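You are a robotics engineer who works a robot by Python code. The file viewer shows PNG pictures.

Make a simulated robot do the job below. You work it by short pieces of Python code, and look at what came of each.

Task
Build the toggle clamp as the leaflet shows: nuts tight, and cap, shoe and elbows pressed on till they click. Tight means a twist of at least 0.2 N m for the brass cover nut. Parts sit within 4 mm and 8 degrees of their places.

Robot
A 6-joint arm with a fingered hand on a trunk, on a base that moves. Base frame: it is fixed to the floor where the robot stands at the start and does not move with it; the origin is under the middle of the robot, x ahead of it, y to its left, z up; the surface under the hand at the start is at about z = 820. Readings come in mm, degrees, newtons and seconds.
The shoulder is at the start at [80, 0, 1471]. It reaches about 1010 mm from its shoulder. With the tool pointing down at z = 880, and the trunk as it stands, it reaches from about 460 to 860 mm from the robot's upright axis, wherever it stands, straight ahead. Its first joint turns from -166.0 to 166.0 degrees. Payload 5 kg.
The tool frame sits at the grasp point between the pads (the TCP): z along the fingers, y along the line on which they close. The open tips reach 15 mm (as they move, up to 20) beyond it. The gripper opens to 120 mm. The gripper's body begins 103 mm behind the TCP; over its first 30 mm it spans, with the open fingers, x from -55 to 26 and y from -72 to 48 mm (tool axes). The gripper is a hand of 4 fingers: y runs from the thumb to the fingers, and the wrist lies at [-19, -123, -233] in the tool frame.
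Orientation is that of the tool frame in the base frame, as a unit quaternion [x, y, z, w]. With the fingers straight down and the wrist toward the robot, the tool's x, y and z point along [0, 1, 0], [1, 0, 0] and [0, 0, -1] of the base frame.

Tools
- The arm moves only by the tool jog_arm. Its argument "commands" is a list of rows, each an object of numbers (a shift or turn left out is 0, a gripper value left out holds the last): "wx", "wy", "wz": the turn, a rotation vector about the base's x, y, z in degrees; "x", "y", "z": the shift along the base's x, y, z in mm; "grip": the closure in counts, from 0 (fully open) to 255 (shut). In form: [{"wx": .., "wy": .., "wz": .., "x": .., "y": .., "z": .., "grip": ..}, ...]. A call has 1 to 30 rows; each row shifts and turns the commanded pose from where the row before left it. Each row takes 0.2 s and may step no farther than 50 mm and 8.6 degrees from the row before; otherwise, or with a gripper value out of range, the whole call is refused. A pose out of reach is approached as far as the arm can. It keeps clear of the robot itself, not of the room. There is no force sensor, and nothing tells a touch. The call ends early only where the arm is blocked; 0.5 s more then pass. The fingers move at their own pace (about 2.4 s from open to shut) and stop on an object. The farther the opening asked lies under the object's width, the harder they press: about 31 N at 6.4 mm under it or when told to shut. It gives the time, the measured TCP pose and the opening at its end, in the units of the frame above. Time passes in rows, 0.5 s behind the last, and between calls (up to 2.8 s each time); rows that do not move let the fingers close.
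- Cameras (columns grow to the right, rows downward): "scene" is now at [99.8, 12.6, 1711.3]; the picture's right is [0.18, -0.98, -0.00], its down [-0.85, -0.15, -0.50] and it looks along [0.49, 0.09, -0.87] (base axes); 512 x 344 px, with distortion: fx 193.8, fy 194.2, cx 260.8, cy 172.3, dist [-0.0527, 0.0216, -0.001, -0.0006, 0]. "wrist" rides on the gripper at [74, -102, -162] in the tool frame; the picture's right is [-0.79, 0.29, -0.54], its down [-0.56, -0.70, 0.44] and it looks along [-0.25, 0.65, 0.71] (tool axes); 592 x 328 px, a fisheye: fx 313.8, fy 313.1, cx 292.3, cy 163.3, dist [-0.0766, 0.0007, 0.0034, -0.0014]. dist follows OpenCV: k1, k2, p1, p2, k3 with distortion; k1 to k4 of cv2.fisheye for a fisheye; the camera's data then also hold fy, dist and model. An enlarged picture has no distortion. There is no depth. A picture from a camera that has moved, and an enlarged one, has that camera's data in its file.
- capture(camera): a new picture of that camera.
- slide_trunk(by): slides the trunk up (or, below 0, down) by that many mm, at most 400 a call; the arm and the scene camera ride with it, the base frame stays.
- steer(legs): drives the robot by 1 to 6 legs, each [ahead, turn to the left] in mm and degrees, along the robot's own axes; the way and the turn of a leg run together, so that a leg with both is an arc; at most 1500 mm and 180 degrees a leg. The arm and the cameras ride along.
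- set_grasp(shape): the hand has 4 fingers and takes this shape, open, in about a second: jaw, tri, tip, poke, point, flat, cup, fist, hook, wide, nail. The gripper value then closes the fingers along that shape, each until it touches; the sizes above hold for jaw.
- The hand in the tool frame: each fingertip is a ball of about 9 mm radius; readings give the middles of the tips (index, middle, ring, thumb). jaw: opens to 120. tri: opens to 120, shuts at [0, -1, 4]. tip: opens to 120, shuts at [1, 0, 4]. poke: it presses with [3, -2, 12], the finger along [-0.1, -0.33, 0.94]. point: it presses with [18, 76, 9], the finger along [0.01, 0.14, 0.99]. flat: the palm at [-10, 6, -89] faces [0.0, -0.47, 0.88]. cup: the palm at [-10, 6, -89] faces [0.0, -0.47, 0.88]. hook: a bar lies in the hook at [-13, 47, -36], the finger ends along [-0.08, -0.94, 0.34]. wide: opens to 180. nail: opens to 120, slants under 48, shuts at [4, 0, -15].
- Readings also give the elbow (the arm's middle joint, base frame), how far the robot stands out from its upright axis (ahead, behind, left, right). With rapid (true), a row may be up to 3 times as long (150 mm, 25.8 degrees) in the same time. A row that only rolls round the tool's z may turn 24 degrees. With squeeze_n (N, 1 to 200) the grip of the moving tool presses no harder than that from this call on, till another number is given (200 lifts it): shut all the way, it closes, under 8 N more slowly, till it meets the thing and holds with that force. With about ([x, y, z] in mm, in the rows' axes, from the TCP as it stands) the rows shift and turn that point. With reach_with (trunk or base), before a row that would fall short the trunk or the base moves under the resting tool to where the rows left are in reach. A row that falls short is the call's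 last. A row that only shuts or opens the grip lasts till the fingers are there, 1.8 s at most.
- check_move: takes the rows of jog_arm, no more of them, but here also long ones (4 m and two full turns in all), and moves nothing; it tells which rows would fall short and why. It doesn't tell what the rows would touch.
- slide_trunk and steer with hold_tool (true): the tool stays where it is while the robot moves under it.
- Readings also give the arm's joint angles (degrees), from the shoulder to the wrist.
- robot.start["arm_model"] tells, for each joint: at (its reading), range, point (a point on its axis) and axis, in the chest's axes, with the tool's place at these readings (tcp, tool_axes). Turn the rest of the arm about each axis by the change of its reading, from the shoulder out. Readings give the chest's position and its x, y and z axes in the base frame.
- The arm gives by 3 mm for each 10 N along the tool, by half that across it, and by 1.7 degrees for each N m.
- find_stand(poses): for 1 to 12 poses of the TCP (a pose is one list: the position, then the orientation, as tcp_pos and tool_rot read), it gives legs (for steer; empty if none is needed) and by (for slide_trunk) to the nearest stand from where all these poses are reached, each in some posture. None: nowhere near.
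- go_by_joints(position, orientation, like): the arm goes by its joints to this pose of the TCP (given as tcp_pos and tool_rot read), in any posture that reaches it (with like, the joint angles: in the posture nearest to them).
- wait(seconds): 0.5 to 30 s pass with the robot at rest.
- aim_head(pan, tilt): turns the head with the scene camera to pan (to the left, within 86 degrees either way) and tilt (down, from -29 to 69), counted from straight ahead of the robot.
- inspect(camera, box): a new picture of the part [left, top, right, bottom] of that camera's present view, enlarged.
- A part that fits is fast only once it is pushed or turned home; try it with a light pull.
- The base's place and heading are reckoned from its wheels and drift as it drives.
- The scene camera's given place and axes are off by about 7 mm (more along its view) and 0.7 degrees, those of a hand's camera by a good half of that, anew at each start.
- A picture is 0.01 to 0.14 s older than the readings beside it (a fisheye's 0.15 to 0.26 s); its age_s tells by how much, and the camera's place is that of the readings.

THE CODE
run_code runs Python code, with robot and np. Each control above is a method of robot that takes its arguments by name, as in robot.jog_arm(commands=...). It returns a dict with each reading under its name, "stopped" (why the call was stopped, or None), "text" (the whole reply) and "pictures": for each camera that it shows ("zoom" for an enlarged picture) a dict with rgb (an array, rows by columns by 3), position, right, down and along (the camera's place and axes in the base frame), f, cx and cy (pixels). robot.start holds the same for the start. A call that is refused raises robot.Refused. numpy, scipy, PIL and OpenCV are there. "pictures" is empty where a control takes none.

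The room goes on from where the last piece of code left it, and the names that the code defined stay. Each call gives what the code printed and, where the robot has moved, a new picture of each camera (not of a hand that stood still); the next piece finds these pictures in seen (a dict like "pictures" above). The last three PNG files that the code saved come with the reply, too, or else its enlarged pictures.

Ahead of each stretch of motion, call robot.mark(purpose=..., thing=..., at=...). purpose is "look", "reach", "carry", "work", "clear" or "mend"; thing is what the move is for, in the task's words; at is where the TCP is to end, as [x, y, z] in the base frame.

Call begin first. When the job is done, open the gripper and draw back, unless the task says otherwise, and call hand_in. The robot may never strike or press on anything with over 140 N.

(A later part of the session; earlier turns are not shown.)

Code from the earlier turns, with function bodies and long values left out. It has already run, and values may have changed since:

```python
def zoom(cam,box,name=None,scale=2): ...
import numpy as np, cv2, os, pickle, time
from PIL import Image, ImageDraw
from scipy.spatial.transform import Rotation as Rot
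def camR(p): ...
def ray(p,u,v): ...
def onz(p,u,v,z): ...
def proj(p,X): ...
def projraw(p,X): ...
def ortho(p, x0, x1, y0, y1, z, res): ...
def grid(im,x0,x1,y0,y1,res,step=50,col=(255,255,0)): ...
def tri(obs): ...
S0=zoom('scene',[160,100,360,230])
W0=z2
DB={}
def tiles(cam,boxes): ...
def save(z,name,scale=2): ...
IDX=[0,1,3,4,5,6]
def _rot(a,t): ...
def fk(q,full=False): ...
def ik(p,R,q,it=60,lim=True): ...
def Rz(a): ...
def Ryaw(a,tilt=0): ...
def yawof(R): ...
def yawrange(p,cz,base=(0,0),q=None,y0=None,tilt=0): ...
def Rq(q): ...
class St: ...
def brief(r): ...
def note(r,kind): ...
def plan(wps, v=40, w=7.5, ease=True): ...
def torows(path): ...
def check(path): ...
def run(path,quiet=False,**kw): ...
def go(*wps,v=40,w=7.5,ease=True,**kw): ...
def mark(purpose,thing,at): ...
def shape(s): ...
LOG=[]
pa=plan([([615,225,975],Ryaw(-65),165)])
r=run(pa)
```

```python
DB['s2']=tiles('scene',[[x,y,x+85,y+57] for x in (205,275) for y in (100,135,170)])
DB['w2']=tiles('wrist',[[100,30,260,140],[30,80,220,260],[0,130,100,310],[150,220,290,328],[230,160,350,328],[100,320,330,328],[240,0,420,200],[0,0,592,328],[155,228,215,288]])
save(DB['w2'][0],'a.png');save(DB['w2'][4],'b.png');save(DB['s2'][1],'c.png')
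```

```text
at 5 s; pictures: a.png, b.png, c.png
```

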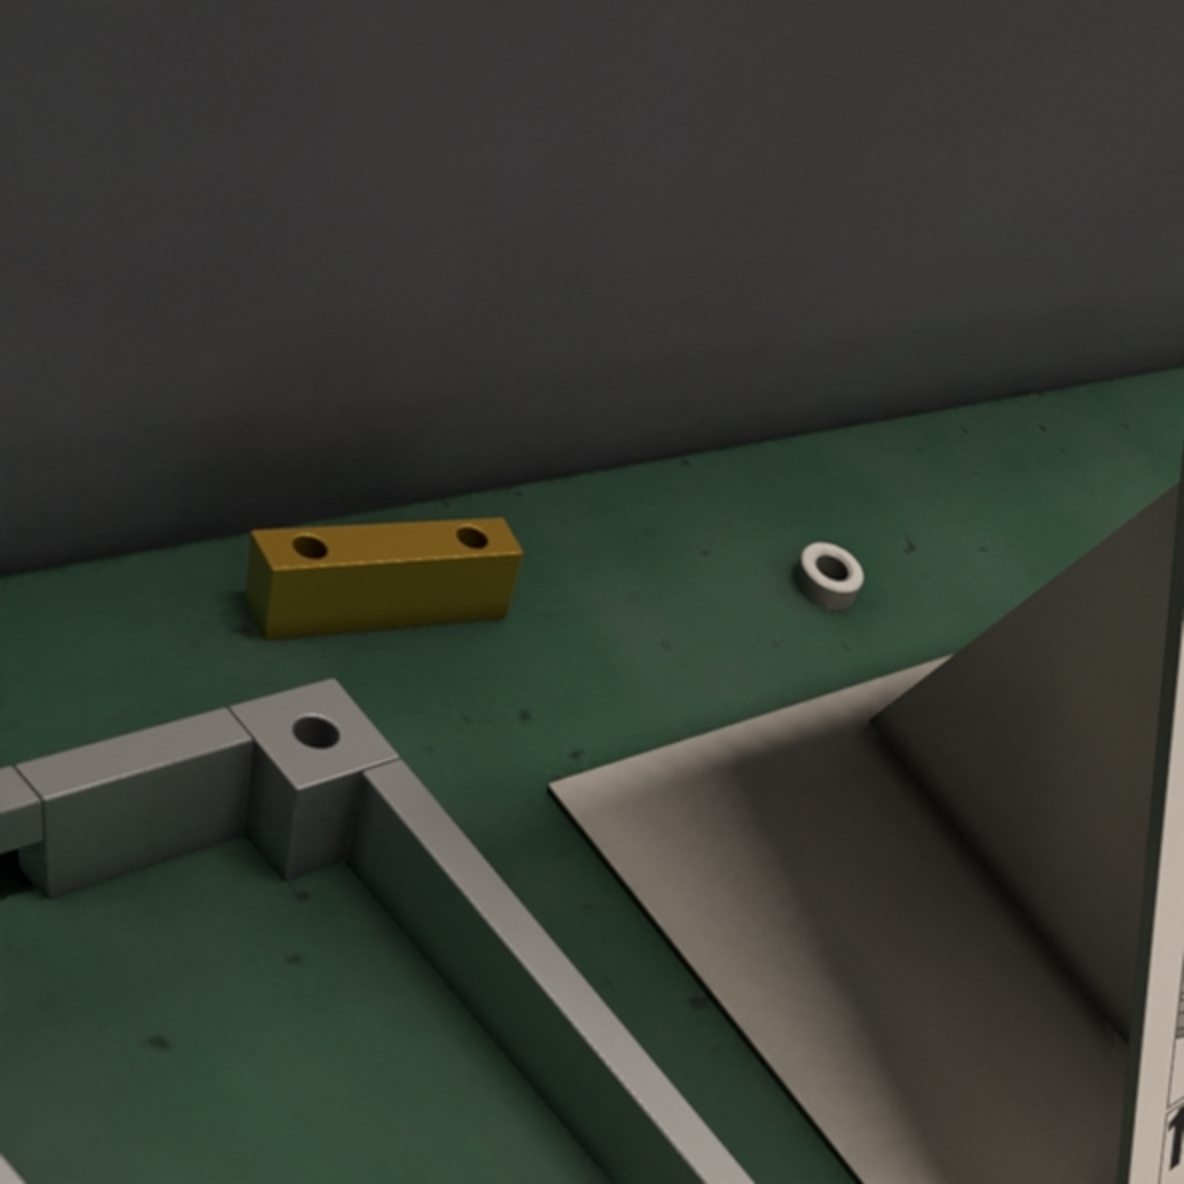

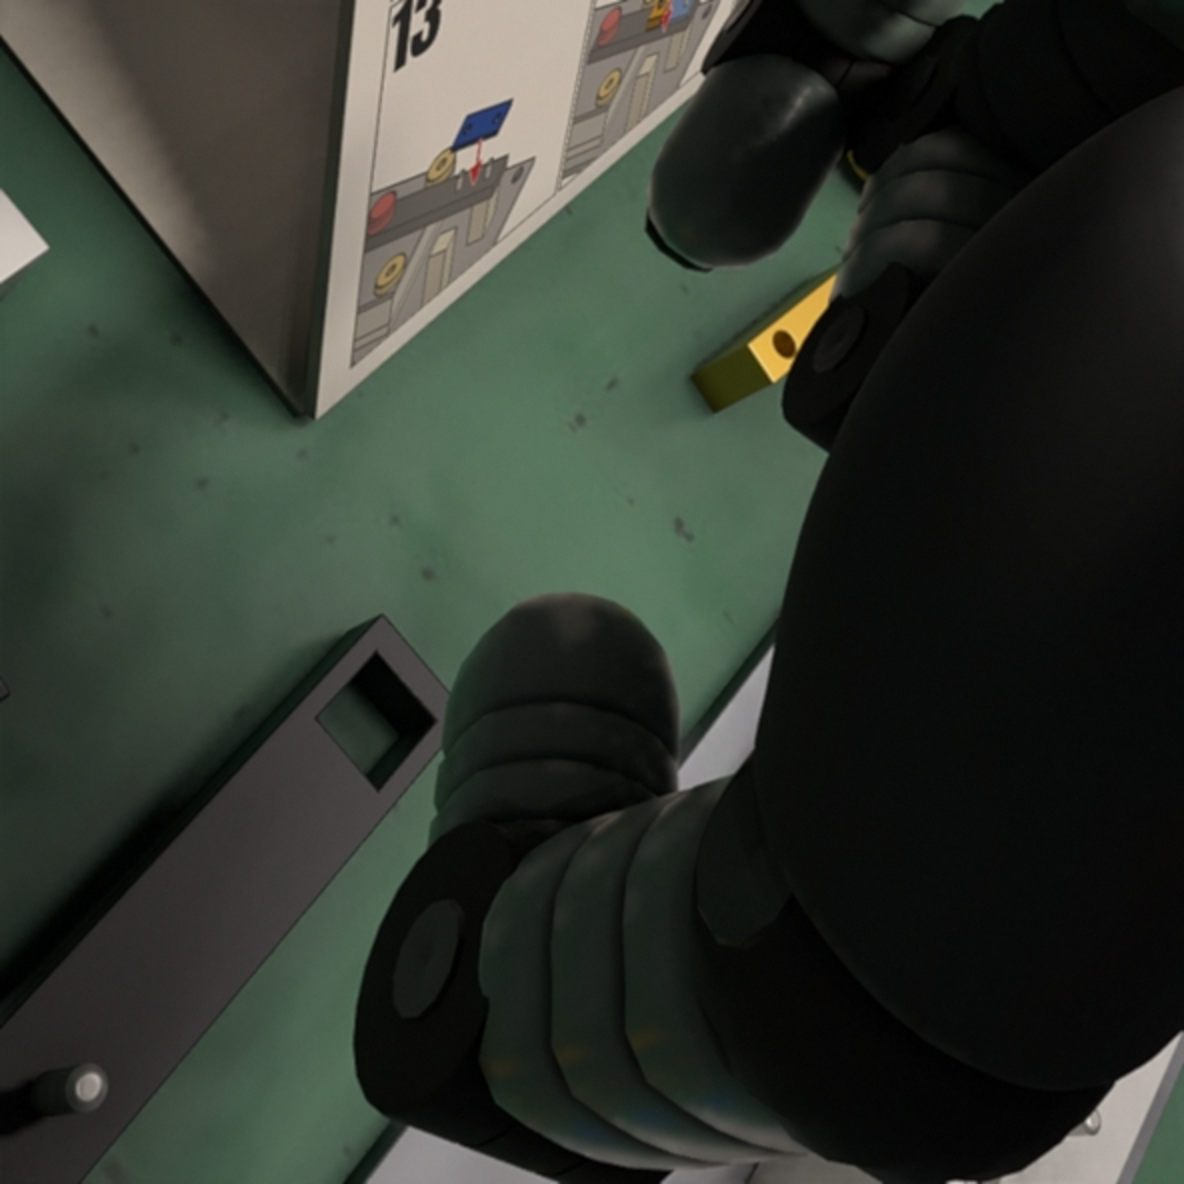

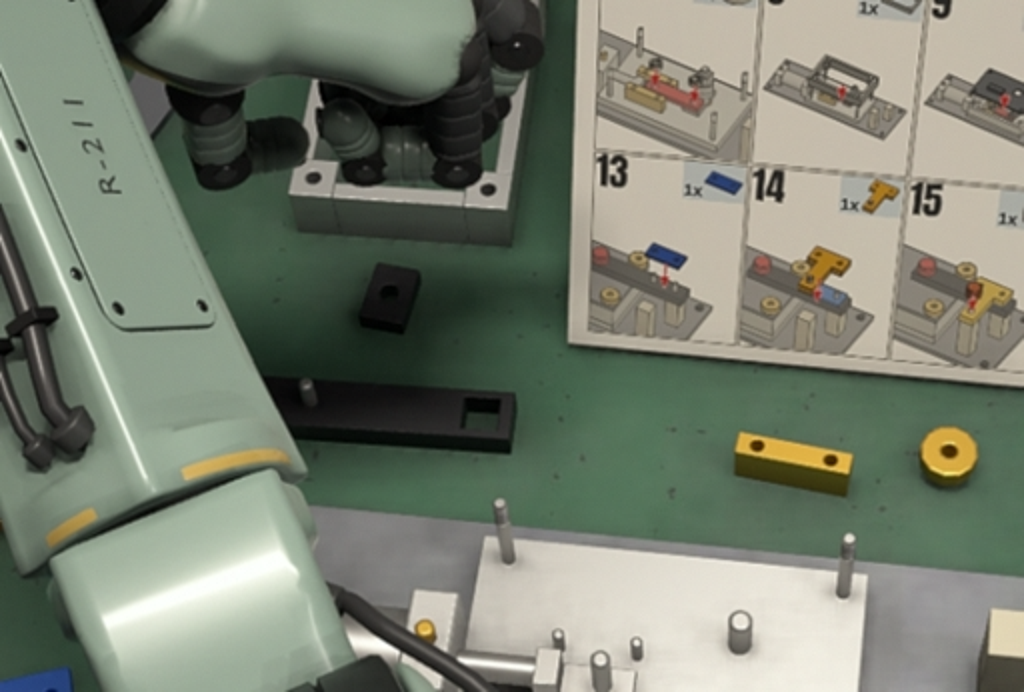

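```python
reads=[robot.start,LOG[1]['r'],LOG[2]['r']]
for k,r in zip(('w0','w1','w2'),reads):
    p=DB[k][0]; R=Rq(r['tool_rot'])
    print(R.T@(p['position']-np.array(r['tcp_pos'])), np.degrees(Rot.from_matrix(R.T@camR(p)).as_rotvec()), r['chest position'])
for k in ('s0','s1','s2'):
    p=DB[k][0]; print(p['position'],np.degrees(Rot.from_matrix(camR(p)).as_rotvec()))
for r in reads:
    q=np.array(r['joint angles'])[IDX]; T=fk(q); print(T[:3,3]+[0,0,1470.4], r['tcp_pos'], np.degrees(Rot.from_matrix(Rq(r['tool_rot'])@T[:3,:3].T).as_rotvec()))
print(open('now.json').read()[:1500])
```

```text
[  75.62 -102.57 -161.35] [-34.81  48.09 140.76] [-0.0, 1.1, 1470.4]
[  73.94 -102.44 -162.8 ] [-34.83  48.2  140.54] [-0.2, 1.4, 1470.4]
[  73.37 -102.7  -161.4 ] [-34.9   48.06 140.43] [-0.0, 1.3, 1470.4]
[  99.8   12.6 1711.3] [-118.83   99.23  -26.58]
[  99.6   12.9 1711.3] [-118.83   99.24  -26.6 ]
[  99.9   12.8 1711.3] [-118.83   99.24  -26.59]
[ 705.58 -111.59 1121.48] [706.0, -113.3, 1122.3] [-0.02 -0.08  0.03]
[ 589.95   60.53 1061.07] [590.5, 60.7, 1060.8] [ 0.12  0.03 -0.03]
[613.49 225.18 974.46] [614.4, 226.0, 974.9] [ 0.1  -0.13 -0.01]
{"scene": "pics/056_scene", "wrist": "pics/056_wrist"}
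at 5 s; pictures: none, as the robot has not moved
```

```python
lib=r'''
from scipy.optimize import least_squares
from scipy import ndimage as ndi
if 'CAL' not in globals(): CAL={'w':np.zeros(6),'s':np.zeros(6)}; ADJ={}
def pose(k,cal=None,adj=None):
    p=DB[k][0]; R=camR(p); d=(CAL if cal is None else cal)[k[0]]
    o=np.array(p['position'],float)+R@d[:3]; R=R@Rot.from_rotvec(np.radians(d[3:])).as_matrix()
    a=(ADJ if adj is None else adj).get(k)
    if a is not None: o=o+a[:3]; R=Rot.from_rotvec(np.radians(a[3:])).as_matrix()@R
    return o,R
def nrm(k,X,po=None):
    o,R=po or pose(k); c=(np.asarray(X,float)-o)@R
    return c[...,:2]/np.maximum(c[...,2:],1e-6)
def samp(k,n,gray=False):
    # picture values of view k at normalized coordinates n, from the sharpest tile
    sh=n.shape[:-1]; n2=n.reshape(-1,n.shape[-2],2) if n.ndim>2 else n[None]
    out=np.zeros(n2.shape[:2]+(3,),np.float32); ff=np.zeros(n2.shape[:2],np.float32)
    for t in sorted(DB[k],key=lambda t:t['f']):
        u=(t['cx']+t['f']*n2[...,0]).astype(np.float32); v=(t['cy']+t['f']*n2[...,1]).astype(np.float32)
        H,W=t['rgb'].shape[:2]; m=(u>=1)&(v>=1)&(u<=W-2)&(v<=H-2)
        if m.any():
            a=cv2.remap(t['rgb'].astype(np.float32),np.clip(u,-5,W+5),np.clip(v,-5,H+5),cv2.INTER_CUBIC,borderMode=cv2.BORDER_REPLICATE); out[m]=a[m]; ff[m]=t['f']
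    return out.reshape(sh+(3,)),ff.reshape(sh)
def plane(k,O,U,V,W,H):
    G=np.asarray(O,float)+np.arange(W)[None,:,None]*np.asarray(U,float)+np.arange(H)[:,None,None]*np.asarray(V,float)
    return samp(k,nrm(k,G))
def u8(a,gam=1.0): return (255*(np.clip(a,0,255)/255.)**gam).astype(np.uint8)
def top(k,x0,x1,y0,y1,z,res,step=None,gam=1.0):
    a,ff=plane(k,[x1-res/2,y1-res/2,z],[0,-res,0],[-res,0,0],int(round((y1-y0)/res)),int(round((x1-x0)/res)))
    return grid(u8(a,gam),x0,x1,y0,y1,res,step) if step else (a,ff)
def rayn(k,n):
    o,R=pose(k); d=R@np.array([n[0],n[1],1.0]); return o,d/np.linalg.norm(d)
def trin(obs):
    A=np.zeros((3,3));b=np.zeros(3); rs=[rayn(k,n) for k,n in obs]
    for o,d in rs: M=np.eye(3)-np.outer(d,d); A+=M; b+=M@o
    X=np.linalg.solve(A,b); return X,np.array([np.linalg.norm(np.cross(X-o,d)) for o,d in rs])
def cat(ims,cols=None):
    ims=[Image.fromarray(a) if isinstance(a,np.ndarray) else a for a in ims]; cols=cols or len(ims)
    w=max(i.width for i in ims);h=max(i.height for i in ims); rows=-(-len(ims)//cols)
    o=Image.new('RGB',(w*cols,h*rows))
    for j,i in enumerate(ims): o.paste(i,((j%cols)*w,(j//cols)*h))
    return o
'''
open('lib4.py','w').write(lib); exec(lib)
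ex=(350,900,-250,560)
top('w1',*ex,820,0.7,50).save('a.png'); top('w2',*ex,820,0.7,50).save('b.png'); top('w0',*ex,820,0.7,50).save('c.png')
```

```text
at 5 s; pictures: a.png, b.png, c.png
```

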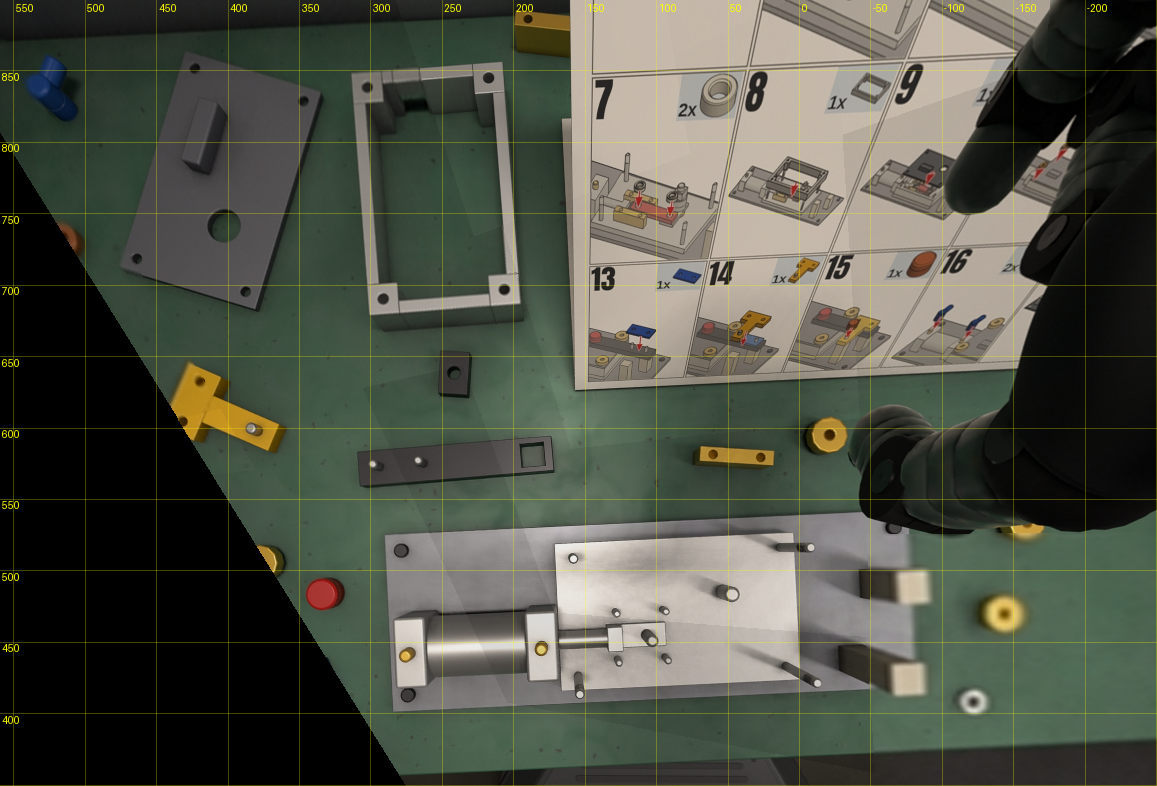

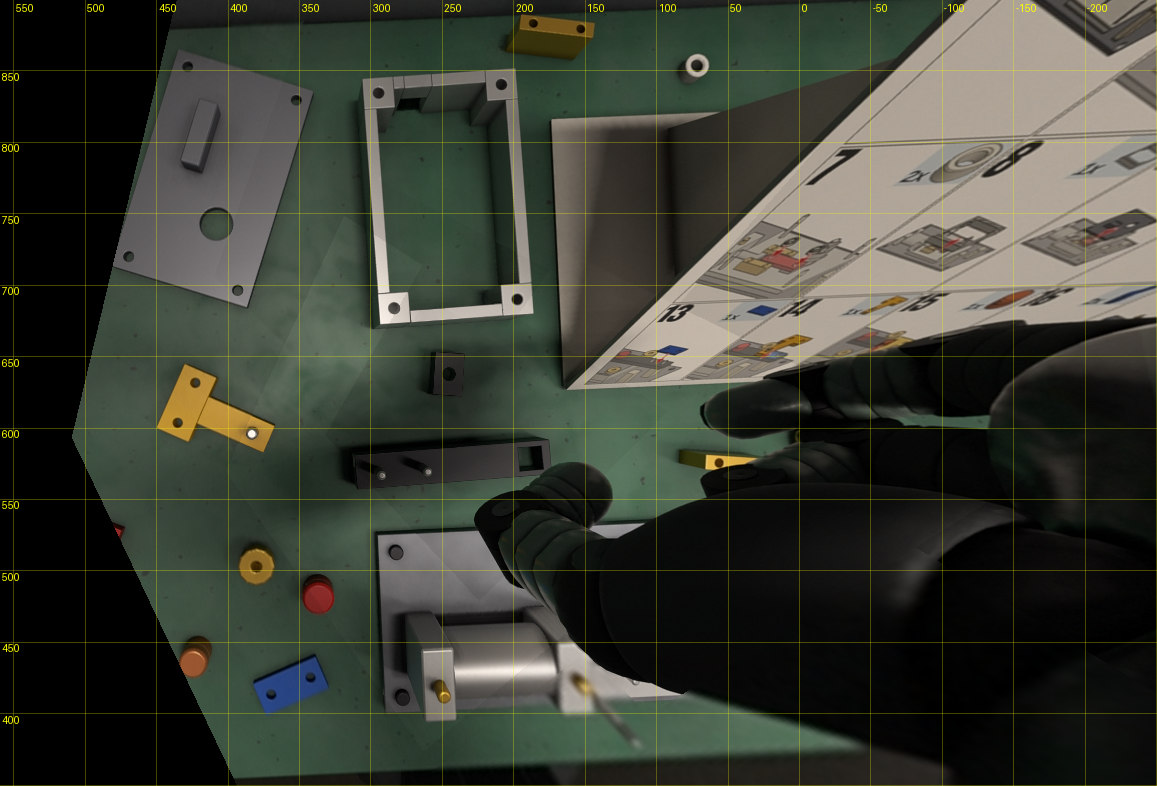

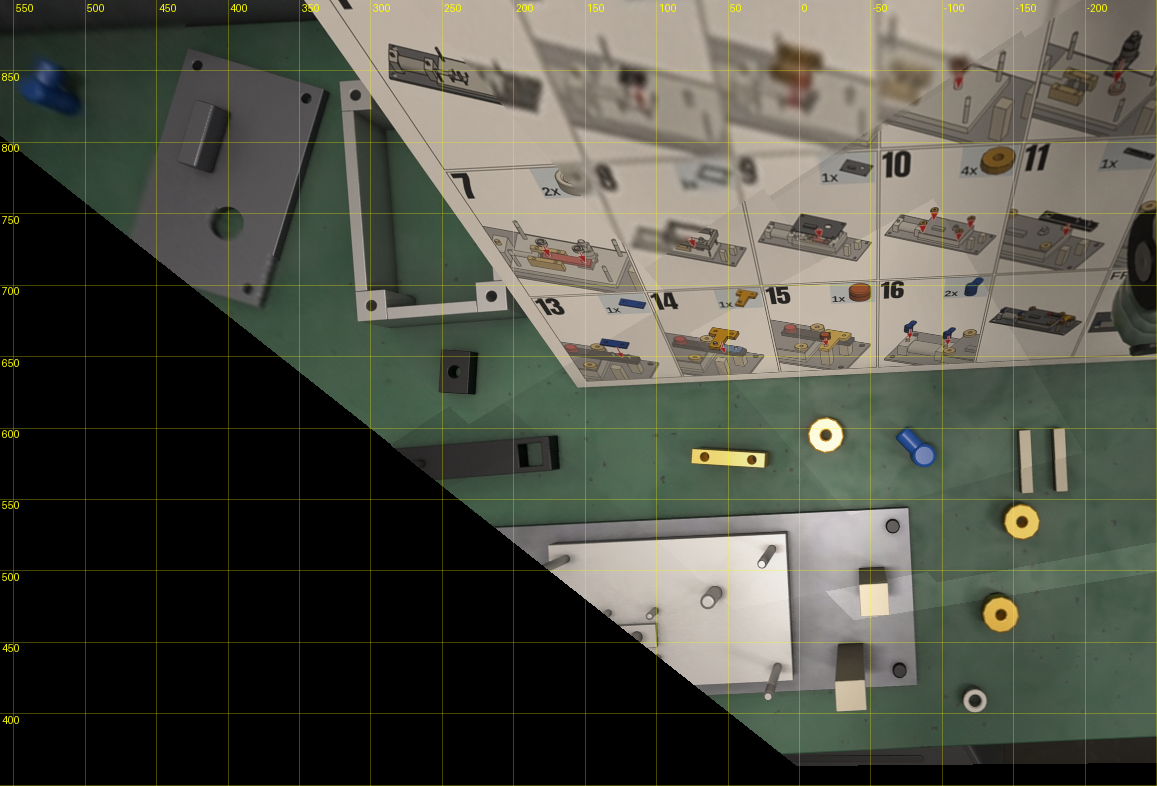

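```python
lib=r'''
def bundle(tracks,free=(),adjsig=None,planes=None,verbose=True,fixw=False):
    # tracks: list of dict(obs=[(k,n,sig)],pl=name or None). Points are solved inside (variable projection).
    keys=sorted({k for t in tracks for k,_,_ in t['obs']}); ki={k:i for i,k in enumerate(keys)}
    ti=np.array([i for i,t in enumerate(tracks) for _ in t['obs']]); vi=np.array([ki[k] for t in tracks for k,_,_ in t['obs']])
    N=np.array([[n[0],n[1],1] for t in tracks for _,n,_ in t['obs']]); N/=np.linalg.norm(N,axis=1)[:,None]
    sg=np.array([s for t in tracks for _,_,s in t['obs']])
    tab=np.array([t.get('pl')=='table' for t in tracks]); free=[k for k in free if k in ki]
    def unpack(x):
        cal={'w':x[:6],'s':x[6:12]}; adj=dict(ADJ)
        for j,k in enumerate(free): adj[k]=x[13+6*j:19+6*j]
        return cal,adj,x[12]
    def solve(x):
        cal,adj,zt=unpack(x); po=[pose(k,cal,adj) for k in keys]
        O=np.array([p[0] for p in po])[vi]; D=np.einsum('nij,nj->ni',np.array([p[1] for p in po])[vi],N)
        M=np.eye(3)-D[:,:,None]*D[:,None,:]; Wt=M/sg[:,None,None]**2
        A=np.zeros((len(tracks),3,3)); b=np.zeros((len(tracks),3)); np.add.at(A,ti,Wt); np.add.at(b,ti,np.einsum('nij,nj->ni',Wt,O))
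        A[tab,2,2]+=1e4; b[tab,2]+=1e4*zt
        X=np.linalg.solve(A,b[...,None])[...,0]
        return X,np.einsum('nij,nj->ni',M,X[ti]-O)
    def res(x):
        X,e=solve(x); r=e/sg[:,None]; m=np.linalg.norm(r,axis=1,keepdims=True); r=r*np.sqrt(np.log1p(m**2/4+1e-12)*4)/np.maximum(m,2e-6)
        pr=[x[:3]/4,x[3:6]/.5,x[6:9]/8,x[9:12]/.8,[(x[12]-ZT)/30]]
        if fixw: pr.append((x[:6]-CAL['w'])*1e3)
        for j,k in enumerate(free): s=(adjsig or {}).get(k,(.3,.04)); pr+= [x[13+6*j:16+6*j]/s[0],x[16+6*j:19+6*j]/s[1]]
        return np.concatenate([r.ravel()]+[np.ravel(p) for p in pr])
    x0=np.r_[CAL['w'],CAL['s'],ZT,np.concatenate([ADJ.get(k,np.zeros(6)) for k in free]) if free else []]
    s=least_squares(res,x0,method='lm',x_scale=1.0,diff_step=None)
    X,e=solve(s.x); cal,adj,zt=unpack(s.x); sd=np.sqrt(np.diag(np.linalg.inv(s.jac.T@s.jac)))
    if verbose:
        print('w',cal['w'],'sd',sd[:6]); print('s',cal['s'],'sd',sd[6:12]); print('zt %.2f sd %.2f'%(zt,sd[12]))
        for k in keys: m=vi==ki[k]; print(k,m.sum(),'med %.3f'%np.median(np.linalg.norm(e[m],axis=1)),adj.get(k))
    return cal,adj,zt,X
'''
open('lib5.py','w').write(lib); exec(lib)
ZT=815.
names='c1 c2 c3 c4 f1 f2 f3 f4 sl lf b1 b2 rL rR nut nut3 ring Tp Th'.split()
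pk={'w1':[(195,68),(304,101),(137,258),(246,292),(367,87),(488,78),(383,299),(504,289),(454,373),(576,390),(401,550),(408,695),(713,454),(761,457),(829,435),(1004,613),(973,701),(250,428),(200,381)],
'w2':[(188,66),(296,100),(128,256),(238,290),(378,92),(501,84),(394,308),(517,299),(449,373),(567,389),(396,552),(402,697),(719,463),None,None,None,None,(252,434),(195,383)],
'w0':[(197,65),(306,98),None,(248,288),(355,95),None,(371,305),(491,296),(454,372),(578,387),None,None,(704,457),(752,460),(826,435),(1001,614),(975,700),None,None],
's0':[(153,22),(250,50),(104,195),(202,223),(308,36),(412,26),(324,220),(428,210),(388,291),(497,307),(345,451),(353,579),(613,355),(655,357),(718,340),None,None,(213,342),(165,303)]}
TR0=[]
for i,nm in enumerate(names):
    obs=[]
    for k,v in pk.items():
        if v[i]:
            res=0.8 if k=='s0' else 0.7
            obs.append((k,nrm(k,[900-(v[i][1]+.5)*res,560-(v[i][0]+.5)*res,820]),0.5))
    TR0.append(dict(obs=obs))
cal,adj,zt,X=bundle(TR0)
for n,x in zip(names,X): print(n,x)
CAL=cal
```

```text
w [-1.77 -4.38  0.09  0.4   0.11 -0.13] sd [2.2  1.9  2.75 0.16 0.12 0.1 ]
s [-3.94  3.72  1.39 -0.78  0.13  0.56] sd [3.72 3.91 3.78 0.2  0.2  0.13]
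zt 815.00 sd 30.00
s0 17 med 0.192 None
w0 13 med 0.203 None
w1 19 med 0.247 None
w2 15 med 0.245 None
c1 [857.38 426.36 821.81]
c2 [835.16 350.64 820.94]
c3 [725.73 469.08 817.49]
c4 [701.61 391.03 819.61]
f1 [825.21 297.48 845.75]
f2 [831.82 217.67 845.43]
f3 [685.82 286.62 844.89]
f4 [692.24 206.76 845.43]
sl [643.66 243.57 824.28]
lf [633.26 158.79 820.09]
b1 [519.88 279.69 823.51]
b2 [419.25 274.74 823.25]
rL [585.33  66.62 836.9 ]
rR [583.69  34.07 836.81]
nut [600.57 -15.37 829.09]
nut3 [ 478.5  -136.1   829.12]
ring [ 416.36 -119.87  821.89]
Tp [602.25 379.68 831.59]
Th [636.59 419.52 824.3 ]
at 5 s; pictures: none, as the robot has not moved
```

```python
lib=r'''
def _hp(a,s1,s2):
    g=np.log(np.maximum(a.mean(-1),3)).astype(np.float32); return cv2.GaussianBlur(g,(0,0),s1)-cv2.GaussianBlur(g,(0,0),s2)
def resol(k,G,U,V):
    n=nrm(k,G); a=np.linalg.norm(nrm(k,G+U)-n,axis=-1); b=np.linalg.norm(nrm(k,G+V)-n,axis=-1); return np.minimum(a,b)
def match(keys,O,U,V,W,H,kind,rad=10,srch=8,thr=0.8,s1=2.0,s2=7,qual=0.02,maxn=500):
    O,U,V=[np.asarray(a,float) for a in (O,U,V)]; px=np.linalg.norm(U)
    G=O+np.arange(W)[None,:,None]*U+np.arange(H)[:,None,None]*V
    im={};ok={};rs={}
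    for k in keys:
        a,ff=samp(k,nrm(k,G)); rs[k]=px/np.maximum(resol(k,G[::8,::8],U,V)*ff[::8,::8],1e-6)
        b=cv2.GaussianBlur(a,(0,0),1.5)
        if kind=='table': m=(b[...,1]>b[...,0]*1.06)&(b[...,1]>b[...,2]*1.06)&(b[...,1]>22); m=ndi.binary_closing(m,iterations=5)
        else: m=(ff>0)&ndi.binary_closing(b[...,0]>70,iterations=12)
        m&=ff>0
        e=ndi.maximum_filter(ff,3)!=ndi.minimum_filter(ff,3)
        ok[k]=cv2.erode((m&~e).astype(np.uint8),np.ones((2*rad+7,2*rad+7),np.uint8),borderValue=0)>0; im[k]=_hp(a,s1,s2)
    tr=[];taken=np.zeros((H,W),np.uint8); m0=rad+srch+2
    for k in keys:
        mk=ok[k]&(taken==0); mk[:m0]=0;mk[-m0:]=0;mk[:,:m0]=0;mk[:,-m0:]=0
        mk&=cv2.resize(rs[k].astype(np.float32),(W,H))<1.3
        if not mk.any(): continue
        c=cv2.goodFeaturesToTrack(im[k],maxn,qual,rad*1.5,mask=mk.astype(np.uint8),blockSize=rad)
        if c is None: continue
        for u,v in c[:,0].astype(int):
            T=im[k][v-rad:v+rad+1,u-rad:u+rad+1]; obs=[(k,nrm(k,G[v,u]),0.06+0.15*rs[k][v//8,u//8])]
            for j in keys:
                if j==k or not ok[j][v,u] or rs[j][v//8,u//8]>1.3: continue
                S=cv2.matchTemplate(im[j][v-rad-srch:v+rad+srch+1,u-rad-srch:u+rad+srch+1],T,cv2.TM_CCOEFF_NORMED)
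                iv,iu=np.unravel_index(S.argmax(),S.shape)
                if S[iv,iu]<thr or min(iv,iu)==0 or max(iv,iu)==2*srch: continue
                P=S[iv-1:iv+2,iu-1:iu+2].astype(float); g=np.array([P[1,2]-P[1,0],P[2,1]-P[0,1]])/2
                xy=(P[2,2]+P[0,0]-P[0,2]-P[2,0])/4; Hh=np.array([[P[1,2]+P[1,0]-2*P[1,1],xy],[xy,P[2,1]+P[0,1]-2*P[1,1]]])
                if np.linalg.eigvalsh(Hh).max()>-0.008: continue
                d=-np.linalg.solve(Hh,g)
                if np.abs(d).max()>1: continue
                obs.append((j,nrm(j,O+(u+iu-srch+d[0])*U+(v+iv-srch+d[1])*V),0.06+0.15*rs[j][v//8,u//8]))
            if len(obs)>1: tr.append(dict(obs=obs,pl=kind)); cv2.circle(taken,(int(u),int(v)),rad,1,-1)
    return tr
def matchtable(keys,x0=350,x1=900,y0=-350,y1=560,res=0.4,**kw):
    return match(keys,[x1,y1,ZT],[0,-res,0],[-res,0,0],int((y1-y0)/res),int((x1-x0)/res),'table',**kw)
'''
open('lib6.py','w').write(lib); exec(lib)
t0=time.time()
ZT=816
TT=matchtable(['w2','w1','w0','s0'],srch=12); print(len(TT),time.time()-t0)
cal,adj,zt,X=bundle(TT+TR0); CAL=cal; ZT=zt
def Nn(z,u,v): return np.array([(u-z['cx'])/z['f'],(v-z['cy'])/z['f']])
TL,e=trin([('s0',Nn(S0,239,22)),('w0',Nn(W0,152.5,200.5)),('w1',Nn(DB['w1'][9],251,207))]);print(TL,e)
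BR,e=trin([('s0',Nn(S0,436,187)),('w0',Nn(W0,278,394))]);print(BR,e)
BL=X[len(TT)+9];print(BL)
```

```text
93 22.57362413406372
w [ 1.35 -6.81  2.08  0.1  -0.25 -0.17] sd [1.96 1.52 2.52 0.03 0.03 0.02]
s [ 3.89 -1.    4.09 -0.97 -0.29  0.73] sd [0.8  1.81 3.18 0.04 0.04 0.02]
zt 816.50 sd 3.47
s0 96 med 0.224 None
w0 43 med 0.136 None
w1 83 med 0.144 None
w2 57 med 0.217 None
[ 785.95  167.26 1080.98] [1.58 0.33 1.32]
[ 659.45 -264.37  820.01] [1.91 1.91]
[633.39 158.24 822.11]
at 5 s; pictures: none, as the robot has not moved
```

```python
def tileoff(a,b):
    # offset (in px of the coarse tile a) that aligns it with the fine tile b
    H,W=b['rgb'].shape[:2]; vv,uu=np.mgrid[0:H,0:W].astype(np.float32)
    s=a['f']/b['f']; gb=cv2.GaussianBlur(b['rgb'].mean(-1).astype(np.float32),(0,0),0.7/s); ga=a['rgb'].mean(-1).astype(np.float32)
    def f(x):
        w=ndi.map_coordinates(ga,[((vv-b['cy'])*s+a['cy']+x[1])[20:-20:3,20:-20:3],((uu-b['cx'])*s+a['cx']+x[0])[20:-20:3,20:-20:3]],order=3)
        return (w*x[2]+x[3]-gb[20:-20:3,20:-20:3]).ravel()
    return least_squares(f,[0,0,1,0],diff_step=None).x,s
print(tileoff(DB['w1'][9],DB['w1'][6]),tileoff(DB['w1'][9],DB['w1'][0]),tileoff(S0,DB['s0'][1]))
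Ux=(BR-BL)/np.linalg.norm(BR-BL); Vx=(BL-TL); Vx-=Ux*(Vx@Ux); Vx/=np.linalg.norm(Vx)
LK=['w1','w0','w2','s1','s2','s0']
TLf=match(LK,TL,Ux*0.4,Vx*0.4,1080,760,'leaf',srch=10,rad=12,thr=0.8,qual=0.05,maxn=150); print(len(TLf))
cal,adj,zt,X=bundle(TT+TLf); CAL=cal; ZT=zt
cal,adj,zt,X=bundle(TT+TLf,free=['w0','w1','w2','s1','s2'])
```

```text
(array([-0.26, -0.24,  1.02,  3.94]), 0.1307393732841049) (array([-0.26, -0.28,  1.05,  2.19]), 0.09942404607631389) (array([-0.16, -0.15,  0.95,  3.19]), 0.42398678030961906)
382
w [  1.61 -10.9   -3.54   0.11   0.05  -0.08] sd [0.28 0.29 0.35 0.02 0.01 0.01]
s [-4.34 -3.07  1.79 -0.81  0.07  0.81] sd [0.31 0.41 0.39 0.02 0.02 0.01]
zt 823.47 sd 0.55
s0 357 med 0.105 None
s1 243 med 0.052 None
s2 357 med 0.065 None
w0 176 med 0.072 None
w1 238 med 0.096 None
w2 118 med 0.299 None
w [ 0.83 -2.81  0.29  0.28 -0.16  0.  ] sd [0.58 0.59 0.49 0.04 0.03 0.05]
s [ 3.9   7.06  0.71 -0.72 -0.33  0.82] sd [0.47 0.68 0.1  0.02 0.02 0.04]
zt 813.51 sd 1.13
s0 357 med 0.056 None
s1 243 med 0.007 [ 0.17 -0.3   0.03 -0.01  0.    0.02]
s2 357 med 0.038 [-0.2  -0.19  0.1   0.01 -0.01  0.  ]
w0 176 med 0.035 [ 0.02 -0.08 -0.12 -0.    0.06 -0.1 ]
w1 238 med 0.044 [ 0.01  0.13 -0.15  0.04  0.03 -0.06]
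w2 118 med 0.046 [-0.02 -0.04  0.27 -0.1  -0.02  0.16]
at 5 s; pictures: none, as the robot has not moved
```

```python
def fixc(z):
    if not z.get('fixed'): z['cx']-=0.28; z['cy']-=0.28; z['fixed']=True
    return z
def tiles(cam,boxes):
    return [fixc(robot.inspect(camera=cam,box=[float(b) for b in box])['pictures']['zoom']) for box in boxes]
for k in DB:
    for z in DB[k]: fixc(z)
r=robot.wait(seconds=0.5); note(r,'wait'); brief(r); print(r['fingertips'],r['joint angles'],r['chest position'])
DB['w3']=tiles('wrist',[[100,30,260,140],[30,80,220,260],[0,130,100,310],[150,220,290,328],[230,160,350,328],[100,320,330,328],[240,0,420,200],[0,0,592,328],[155,228,215,288]])
a,b=DB['w2'][8],DB['w3'][8]
print(a['position'],b['position'],np.degrees(Rot.from_matrix(camR(b)@camR(a).T).as_rotvec()),a['f'],a['age_s'],b['age_s'])
print(tileoff(a,b))
save(b,'a.png')
```

```text
t 5.6 tcp [614.3, 225.9, 975.0] yaw -65.2 dev [-0.7  0.9  0. ] [ 0.    0.   -0.18] open 42.7 stop None
[[3.8, 29.9, -15.5], [-11.9, -4.5, -55.3], [-32.8, -8.1, -65.9], [1.8, -31.6, -17.5]] [-35.3, 29.6, 0.0, 79.1, -39.3, -111.0, 86.6] [-0.1, 1.3, 1470.4]
[ 637.8  349.9 1136.4] [ 637.5  349.7 1136.6] [0.07 0.02 0.11] 2208.4 0.257 0.231
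(array([-0.74, -0.93,  1.02,  1.12]), 1.0)
at 6 s; pictures: scene, wrist, a.png
```

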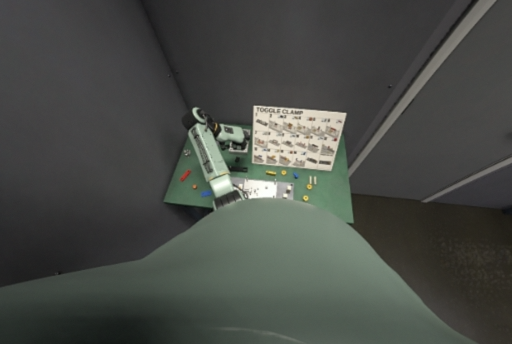

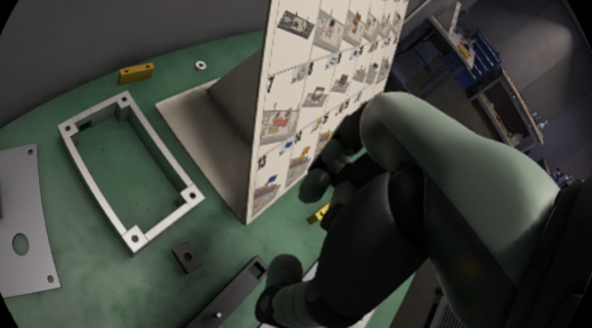

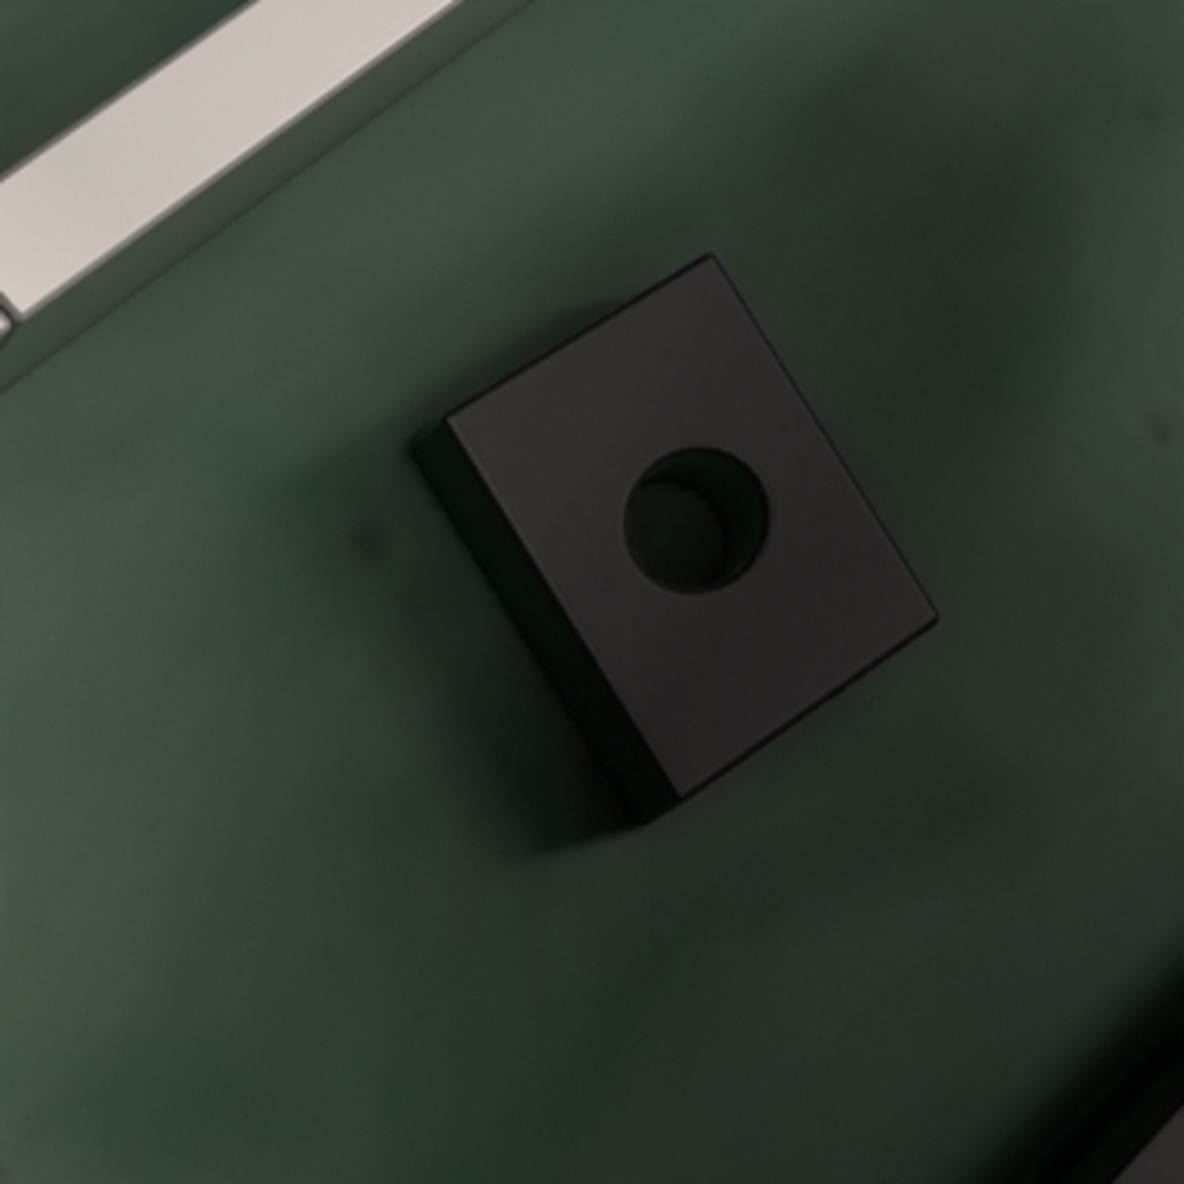

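```python
CAL=cal; ADJ=adj; ZT=zt; ADJ['w3']=np.zeros(6)
TT=matchtable(['w3','w1','w0','s0','w2'],srch=8); print(len(TT))
TLf=match(['w1','w0','w3','s1','s0'],TL,Ux*0.4,Vx*0.4,1080,760,'leaf',srch=10,rad=12,thr=0.8,qual=0.05,maxn=150); print(len(TLf))
SIG={'w1':(.6,.15),'w2':(.6,.2),'w0':(.15,.02),'w3':(.15,.02),'s1':(.3,.02)}
cal,adj,zt,X=bundle(TT+TLf,free=['w0','w1','w2','w3','s1'],adjsig=SIG)
```

```text
141
286
w [-0.83 -2.29 -0.68  0.14 -0.06  0.22] sd [0.59 0.81 0.58 0.03 0.03 0.04]
s [ 1.97  8.34  0.93 -0.67 -0.32  0.9 ] sd [0.34 0.94 0.21 0.02 0.01 0.04]
zt 813.60 sd 1.46
s0 352 med 0.062 None
s1 169 med 0.030 [ 0.14 -0.25  0.05 -0.01  0.    0.02]
w0 197 med 0.035 [ 0.01  0.02 -0.05 -0.    0.02  0.06]
w1 237 med 0.039 [-0.18 -0.3   0.07  0.05 -0.01  0.13]
w2 59 med 0.052 [-1.42 -0.94  0.69 -0.08 -0.06  0.38]
w3 74 med 0.048 [ 0.1   0.06  0.   -0.02 -0.01 -0.06]
at 6 s; pictures: none, as the robot has not moved
```

```python
lib=r'''
def circ(c,r,n=40,a0=0,a1=360):
    a=np.radians(np.linspace(a0,a1,n,endpoint=False)); c=np.asarray(c,float)
    return np.c_[c[0]+r*np.cos(a),c[1]+r*np.sin(a),np.full(n,c[2])],np.c_[-np.sin(a),np.cos(a),np.zeros(n)]
def seg(a,b,n=12,m=0.08):
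    a=np.asarray(a,float);b=np.asarray(b,float); t=np.linspace(m,1-m,n)[:,None]
    return a+(b-a)*t,np.repeat(((b-a)/np.linalg.norm(b-a))[None],n,0)
def poly(pts,z,n=12): return [seg([*pts[i],z],[*pts[(i+1)%len(pts)],z],n) for i in range(len(pts))]
def rect(cx,cy,z,L,W,n=12): return poly([(cx-L/2,cy-W/2),(cx+L/2,cy-W/2),(cx+L/2,cy+W/2),(cx-L/2,cy+W/2)],z,n)
def cylsil(c,r,z0,z1,o,n=8):
    # silhouette lines of an upright cylinder seen from o (same frame)
    d=np.array(o[:2])-np.array(c[:2]); D=np.linalg.norm(d); a=np.arctan2(d[1],d[0]); b=np.arccos(min(r/max(D,1e-6),1)); out=[]
    for s in (-1,1):
        p=np.array(c[:2])+r*np.array([np.cos(a+s*b),np.sin(a+s*b)]); out.append(seg([*p,z0],[*p,z1],n))
    return out
def xf(E,p,R): return [(P@R.T+np.asarray(p,float),T@R.T) for P,T in E]
def stackE(E): return np.vstack([e[0] for e in E]),np.vstack([e[1] for e in E])
def findedges(k,P,T,rng,po=None,thr=0.02):
    po=po or pose(k); n=nrm(k,P,po); t=nrm(k,P+T*0.05,po)-n; t/=np.linalg.norm(t,axis=1)[:,None]+1e-12; nn=np.c_[-t[:,1],t[:,0]]
    o,R=po; dep=(P-o)@R[:,2]; dist=np.linalg.norm(P-o,axis=1)
    # mm across the line of sight per unit of normalized coordinate
    d0=np.c_[n,np.ones(len(n))]; d1=np.c_[n+nn*1e-4,np.ones(len(n))]
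    sc=np.linalg.norm(d1/np.linalg.norm(d1,axis=1)[:,None]-d0/np.linalg.norm(d0,axis=1)[:,None],axis=1)/1e-4*dist
    _,ff=samp(k,n); pix=sc/np.maximum(ff,1); step=np.maximum(pix*0.5,rng/20)
    s=np.arange(-26,27); off=np.array([-2,-1,0,1,2.])
    Gd=n[:,None,None]+(s[None,:,None,None]*(step/sc)[:,None,None,None])*nn[:,None,None]+(off[None,None,:,None]*(step*1.5/sc)[:,None,None,None])*t[:,None,None]
    a,f2=samp(k,Gd.reshape(len(n),-1,2)); a=a.reshape(len(n),len(s),5,3).mean(2); f2=f2.reshape(len(n),-1)
    g=np.linalg.norm(ndi.gaussian_filter1d(a,1.2,axis=1,order=1),axis=2)/(ndi.gaussian_filter1d(a.mean(2),4,axis=1)+25)
    dmm=s[None]*step[:,None]; R_=np.maximum(rng,pix*1.5)[:,None]
    pk=np.zeros_like(g,bool); pk[:,1:-1]=(g[:,1:-1]>=g[:,:-2])&(g[:,1:-1]>g[:,2:])
    w=g*pk*np.exp(-0.7*(dmm/R_)**2)*(np.abs(dmm)<=R_); i=np.clip(w.argmax(1),1,len(s)-2); j=np.arange(len(n))
    gm,g0,gp=g[j,i-1],g[j,i],g[j,i+1]; sub=np.clip(0.5*(gm-gp)/np.minimum(gm-2*g0+gp,-1e-9),-1,1)
    ok=(w[j,i]>0)&(g0>thr)&(f2.min(1)>0)&(dep>20)
    return n+nn*((s[i]+sub)*step/sc)[:,None],nn,sc,ok,pix,g0
def fit(model,x0,keys,rngs=(2,1,0.5),sig=None,mask=None,verbose=True,thr=0.02):
    x=np.array(x0,float); xp=x.copy(); sig=np.full(len(x),30.) if sig is None else np.array(sig,float)
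    pos={k:pose(k) for k in keys}
    for rng in rngs:
        M={}
        for k in keys:
            P,T=stackE(model(x,k)); m=list(findedges(k,P,T,rng,pos[k],thr))
            if mask is not None: m[3]=m[3]&mask(k,P)
            M[k]=m
        def rr(x,k):
            P,T=stackE(model(x,k)); q,nn,sc,ok,pix,g=M[k]; return (((nrm(k,P,pos[k])-q)*nn).sum(1)*sc)[ok]
        def res(x):
            out=[]
            for k in keys:
                sg=(0.05+0.3*M[k][4]+rng*0.1)[M[k][3]]; r=rr(x,k)/sg; out.append(np.sign(r)*np.sqrt(np.log1p(r*r))*0.6)
            return np.concatenate(out+[(x-xp)/sig])
        s=least_squares(res,x,method='lm'); x=s.x
    if verbose:
        sd=np.sqrt(np.diag(np.linalg.inv(s.jac.T@s.jac))); print('x',x,'sd',sd)
        print('  '+'; '.join('%s %d/%d med %.2f'%(k,M[k][3].sum(),len(M[k][3]),np.median(np.abs(rr(x,k))) if M[k][3].any() else -1) for k in keys))
    return x
def look(k,X,size,E=None,N=560,gam=0.7,pts=None):
    # a picture centred on X, 'size' mm wide, upright; returns (image, to_normalized)
    o,R=pose(k); X=np.asarray(X,float); a=X-o; a/=np.linalg.norm(a); r=np.cross(a,[0,0,1.]) if abs(a[2])<0.995 else np.array([0,-1.,0]); r/=np.linalg.norm(r); d=np.cross(a,r)
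    res=size/N; O=X-(r+d)*res*(N-1)/2; im,_=plane(k,O,r*res,d*res,N,N); im=u8(im,gam)
    def topx(P):
        v=np.asarray(P,float)-o; Q=o+v*(((X-o)@a)/(v@a))[...,None]-O; return np.stack([Q@r,Q@d],-1)/res
    if E:
        for p in topx(stackE(E)[0]):
            if 0<=p[0]<N and 0<=p[1]<N: cv2.circle(im,(int(round(p[0]*16)),int(round(p[1]*16))),16,(255,0,255),-1,cv2.LINE_AA,4)
    if pts is not None:
        for p in topx(np.array(pts)): cv2.drawMarker(im,(int(round(p[0])),int(round(p[1]))),(0,255,255),cv2.MARKER_CROSS,9,1)
    LK_[k]=(O,r*res,d*res)
    return im
LK_={}
def pickn(k,u,v):
    O,U,V=LK_[k]; return nrm(k,O+U*u+V*v)
def pickz(k,u,v,z):
    o,d=rayn(k,pickn(k,u,v)); return o+d*(z-o[2])/d[2]
'''
open('lib7.py','w').write(lib); exec(lib)
CAL=cal;ADJ=adj;ZT=zt
def m_slider(x,k): return xf(rect(0,0,0,x[4],x[5])+[circ([0,0,0],x[6]/2)],x[:3],Rz(x[3]))
X0,e=trin([(k,n) for k,n,_ in TR0[8]['obs']]);print(X0,e)
xs=fit(m_slider,[*X0,0,28,20,9],['w3','w1','w0','s0'],rngs=(2,1,0.5,0.4))
cat([look(k,xs[:3],55,m_slider(xs,k)) for k in ['w3','w1','w0','s0']],2).save('a.png')
```

```text
[641.21 244.73 824.3 ] [0.67 0.54 0.41 0.72]
x [641.3  244.8  823.3   -3.41  30.05  20.09   9.49] sd [0.03 0.03 0.08 0.24 0.07 0.08 0.06]
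  w3 88/88 med 0.05; w1 88/88 med 0.25; w0 88/88 med 0.12; s0 83/88 med 0.27
at 6 s; pictures: a.png
```

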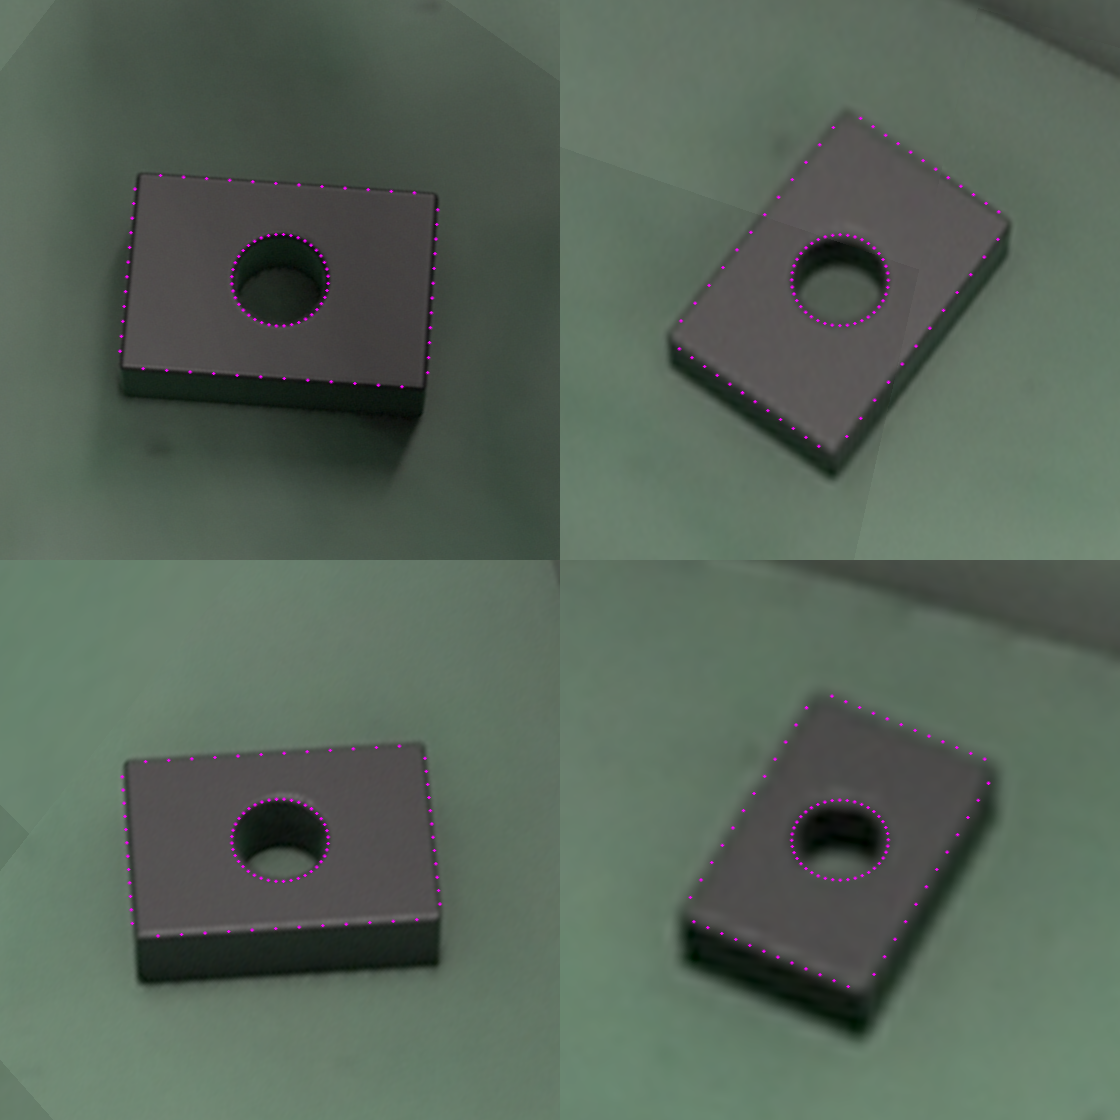

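```python
a=top('w1',395,545,-10,300,828,0.27,10); a.save('a.png')
a=top('w3',800,900,40,220,830,0.16,10,gam=0.7); a.save('b.png')
for cz in (1560,1470,1400,1350,1300,1250):
    for p in ([641,245,810],[457,108,825],[585,50,820],[868,180,825],[850,80,812]):
        print(cz,p,yawrange(p,cz))
```

```text
1560 [641, 245, 810] [(-36, [-34, 38, 19, -45, -53, 97]), (64, [-14, 35, 24, 43, -42, -78])]
1560 [457, 108, 825] [(-149, [-22, 24, 48, -6, -108, 171]), (186, [-16, 25, 45, 6, -107, -170])]
1560 [585, 50, 820] [(-104, [-19, 35, 27, -30, -85, 132]), (101, [7, 38, 21, 36, -75, -123])]
1560 [868, 180, 825] None
1560 [850, 80, 812] None
1470 [641, 245, 810] [(-71, [-35, 47, 19, -36, -80, 118]), (99, [-12, 44, 25, 39, -71, -101])]
1470 [457, 108, 825] [(-94, [-32, 8, 87, -32, -114, 118]), (131, [-3, 13, 79, 31, -114, -120])]
1470 [585, 50, 820] [(-159, [-10, 48, 18, -6, -103, 170]), (151, [-1, 47, 21, 18, -100, -152])]
1470 [868, 180, 825] None
1470 [850, 80, 812] None
1400 [641, 245, 810] [(-91, [-34, 51, 22, -30, -96, 128]), (119, [-13, 49, 27, 35, -88, -111])]
1400 [457, 108, 825] [(-74, [-34, 2, 105, -39, -115, 94]), (111, [0, 9, 97, 38, -115, -97])]
1400 [585, 50, 820] [(-99, [-19, 23, 76, -35, -114, 108]), (126, [4, 33, 59, 31, -114, -122])]
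1400 [868, 180, 825] None
1400 [850, 80, 812] [(-24, [-10, 52, 20, -29, -44, 49]), (16, [-2, 51, 23, 13, -39, -21])]
1350 [641, 245, 810] [(-106, [-33, 58, 17, -24, -103, 139]), (134, [-14, 55, 23, 32, -97, -120])]
1350 [457, 108, 825] [(-59, [-34, 0, 116, -41, -113, 76]), (96, [2, 7, 108, 41, -114, -80])]
1350 [585, 50, 820] [(-84, [-20, 19, 90, -40, -114, 89]), (106, [6, 27, 77, 38, -115, -99])]
1350 [868, 180, 825] [(-12, [-16, 58, 21, -23, -47, 39]), (23, [-10, 61, 13, 13, -39, -21])]
1350 [850, 80, 812] [(-44, [-13, 58, 18, -36, -59, 71]), (36, [1, 55, 24, 28, -51, -49])]
1300 [641, 245, 810] [(-81, [-35, 41, 60, -36, -114, 105]), (149, [-16, 62, 19, 27, -105, -131])]
1300 [457, 108, 825] [(-49, [-34, 0, 125, -41, -114, 62]), (81, [3, 5, 119, 41, -113, -63])]
1300 [585, 50, 820] [(-74, [-20, 18, 100, -41, -115, 75]), (91, [8, 25, 90, 41, -114, -81])]
1300 [868, 180, 825] [(-27, [-18, 59, 26, -29, -61, 54]), (38, [-7, 62, 21, 23, -52, -40])]
1300 [850, 80, 812] [(-54, [-14, 59, 23, -36, -71, 76]), (46, [2, 57, 28, 30, -62, -57])]
1250 [641, 245, 810] [(-66, [-35, 37, 75, -40, -115, 85]), (129, [-14, 49, 53, 37, -114, -103])]
1250 [457, 108, 825] [(-34, [-31, 1, 135, -36, -113, 44]), (66, [2, 5, 129, 37, -113, -46])]
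1250 [585, 50, 820] [(-59, [-19, 17, 111, -40, -113, 57]), (76, [9, 23, 101, 41, -114, -63])]
1250 [868, 180, 825] [(-37, [-19, 63, 27, -32, -71, 62]), (48, [-6, 66, 20, 28, -60, -50])]
1250 [850, 80, 812] [(-64, [-15, 67, 16, -37, -77, 85]), (56, [3, 63, 24, 33, -69, -66])]
at 6 s; pictures: a.png, b.png
```

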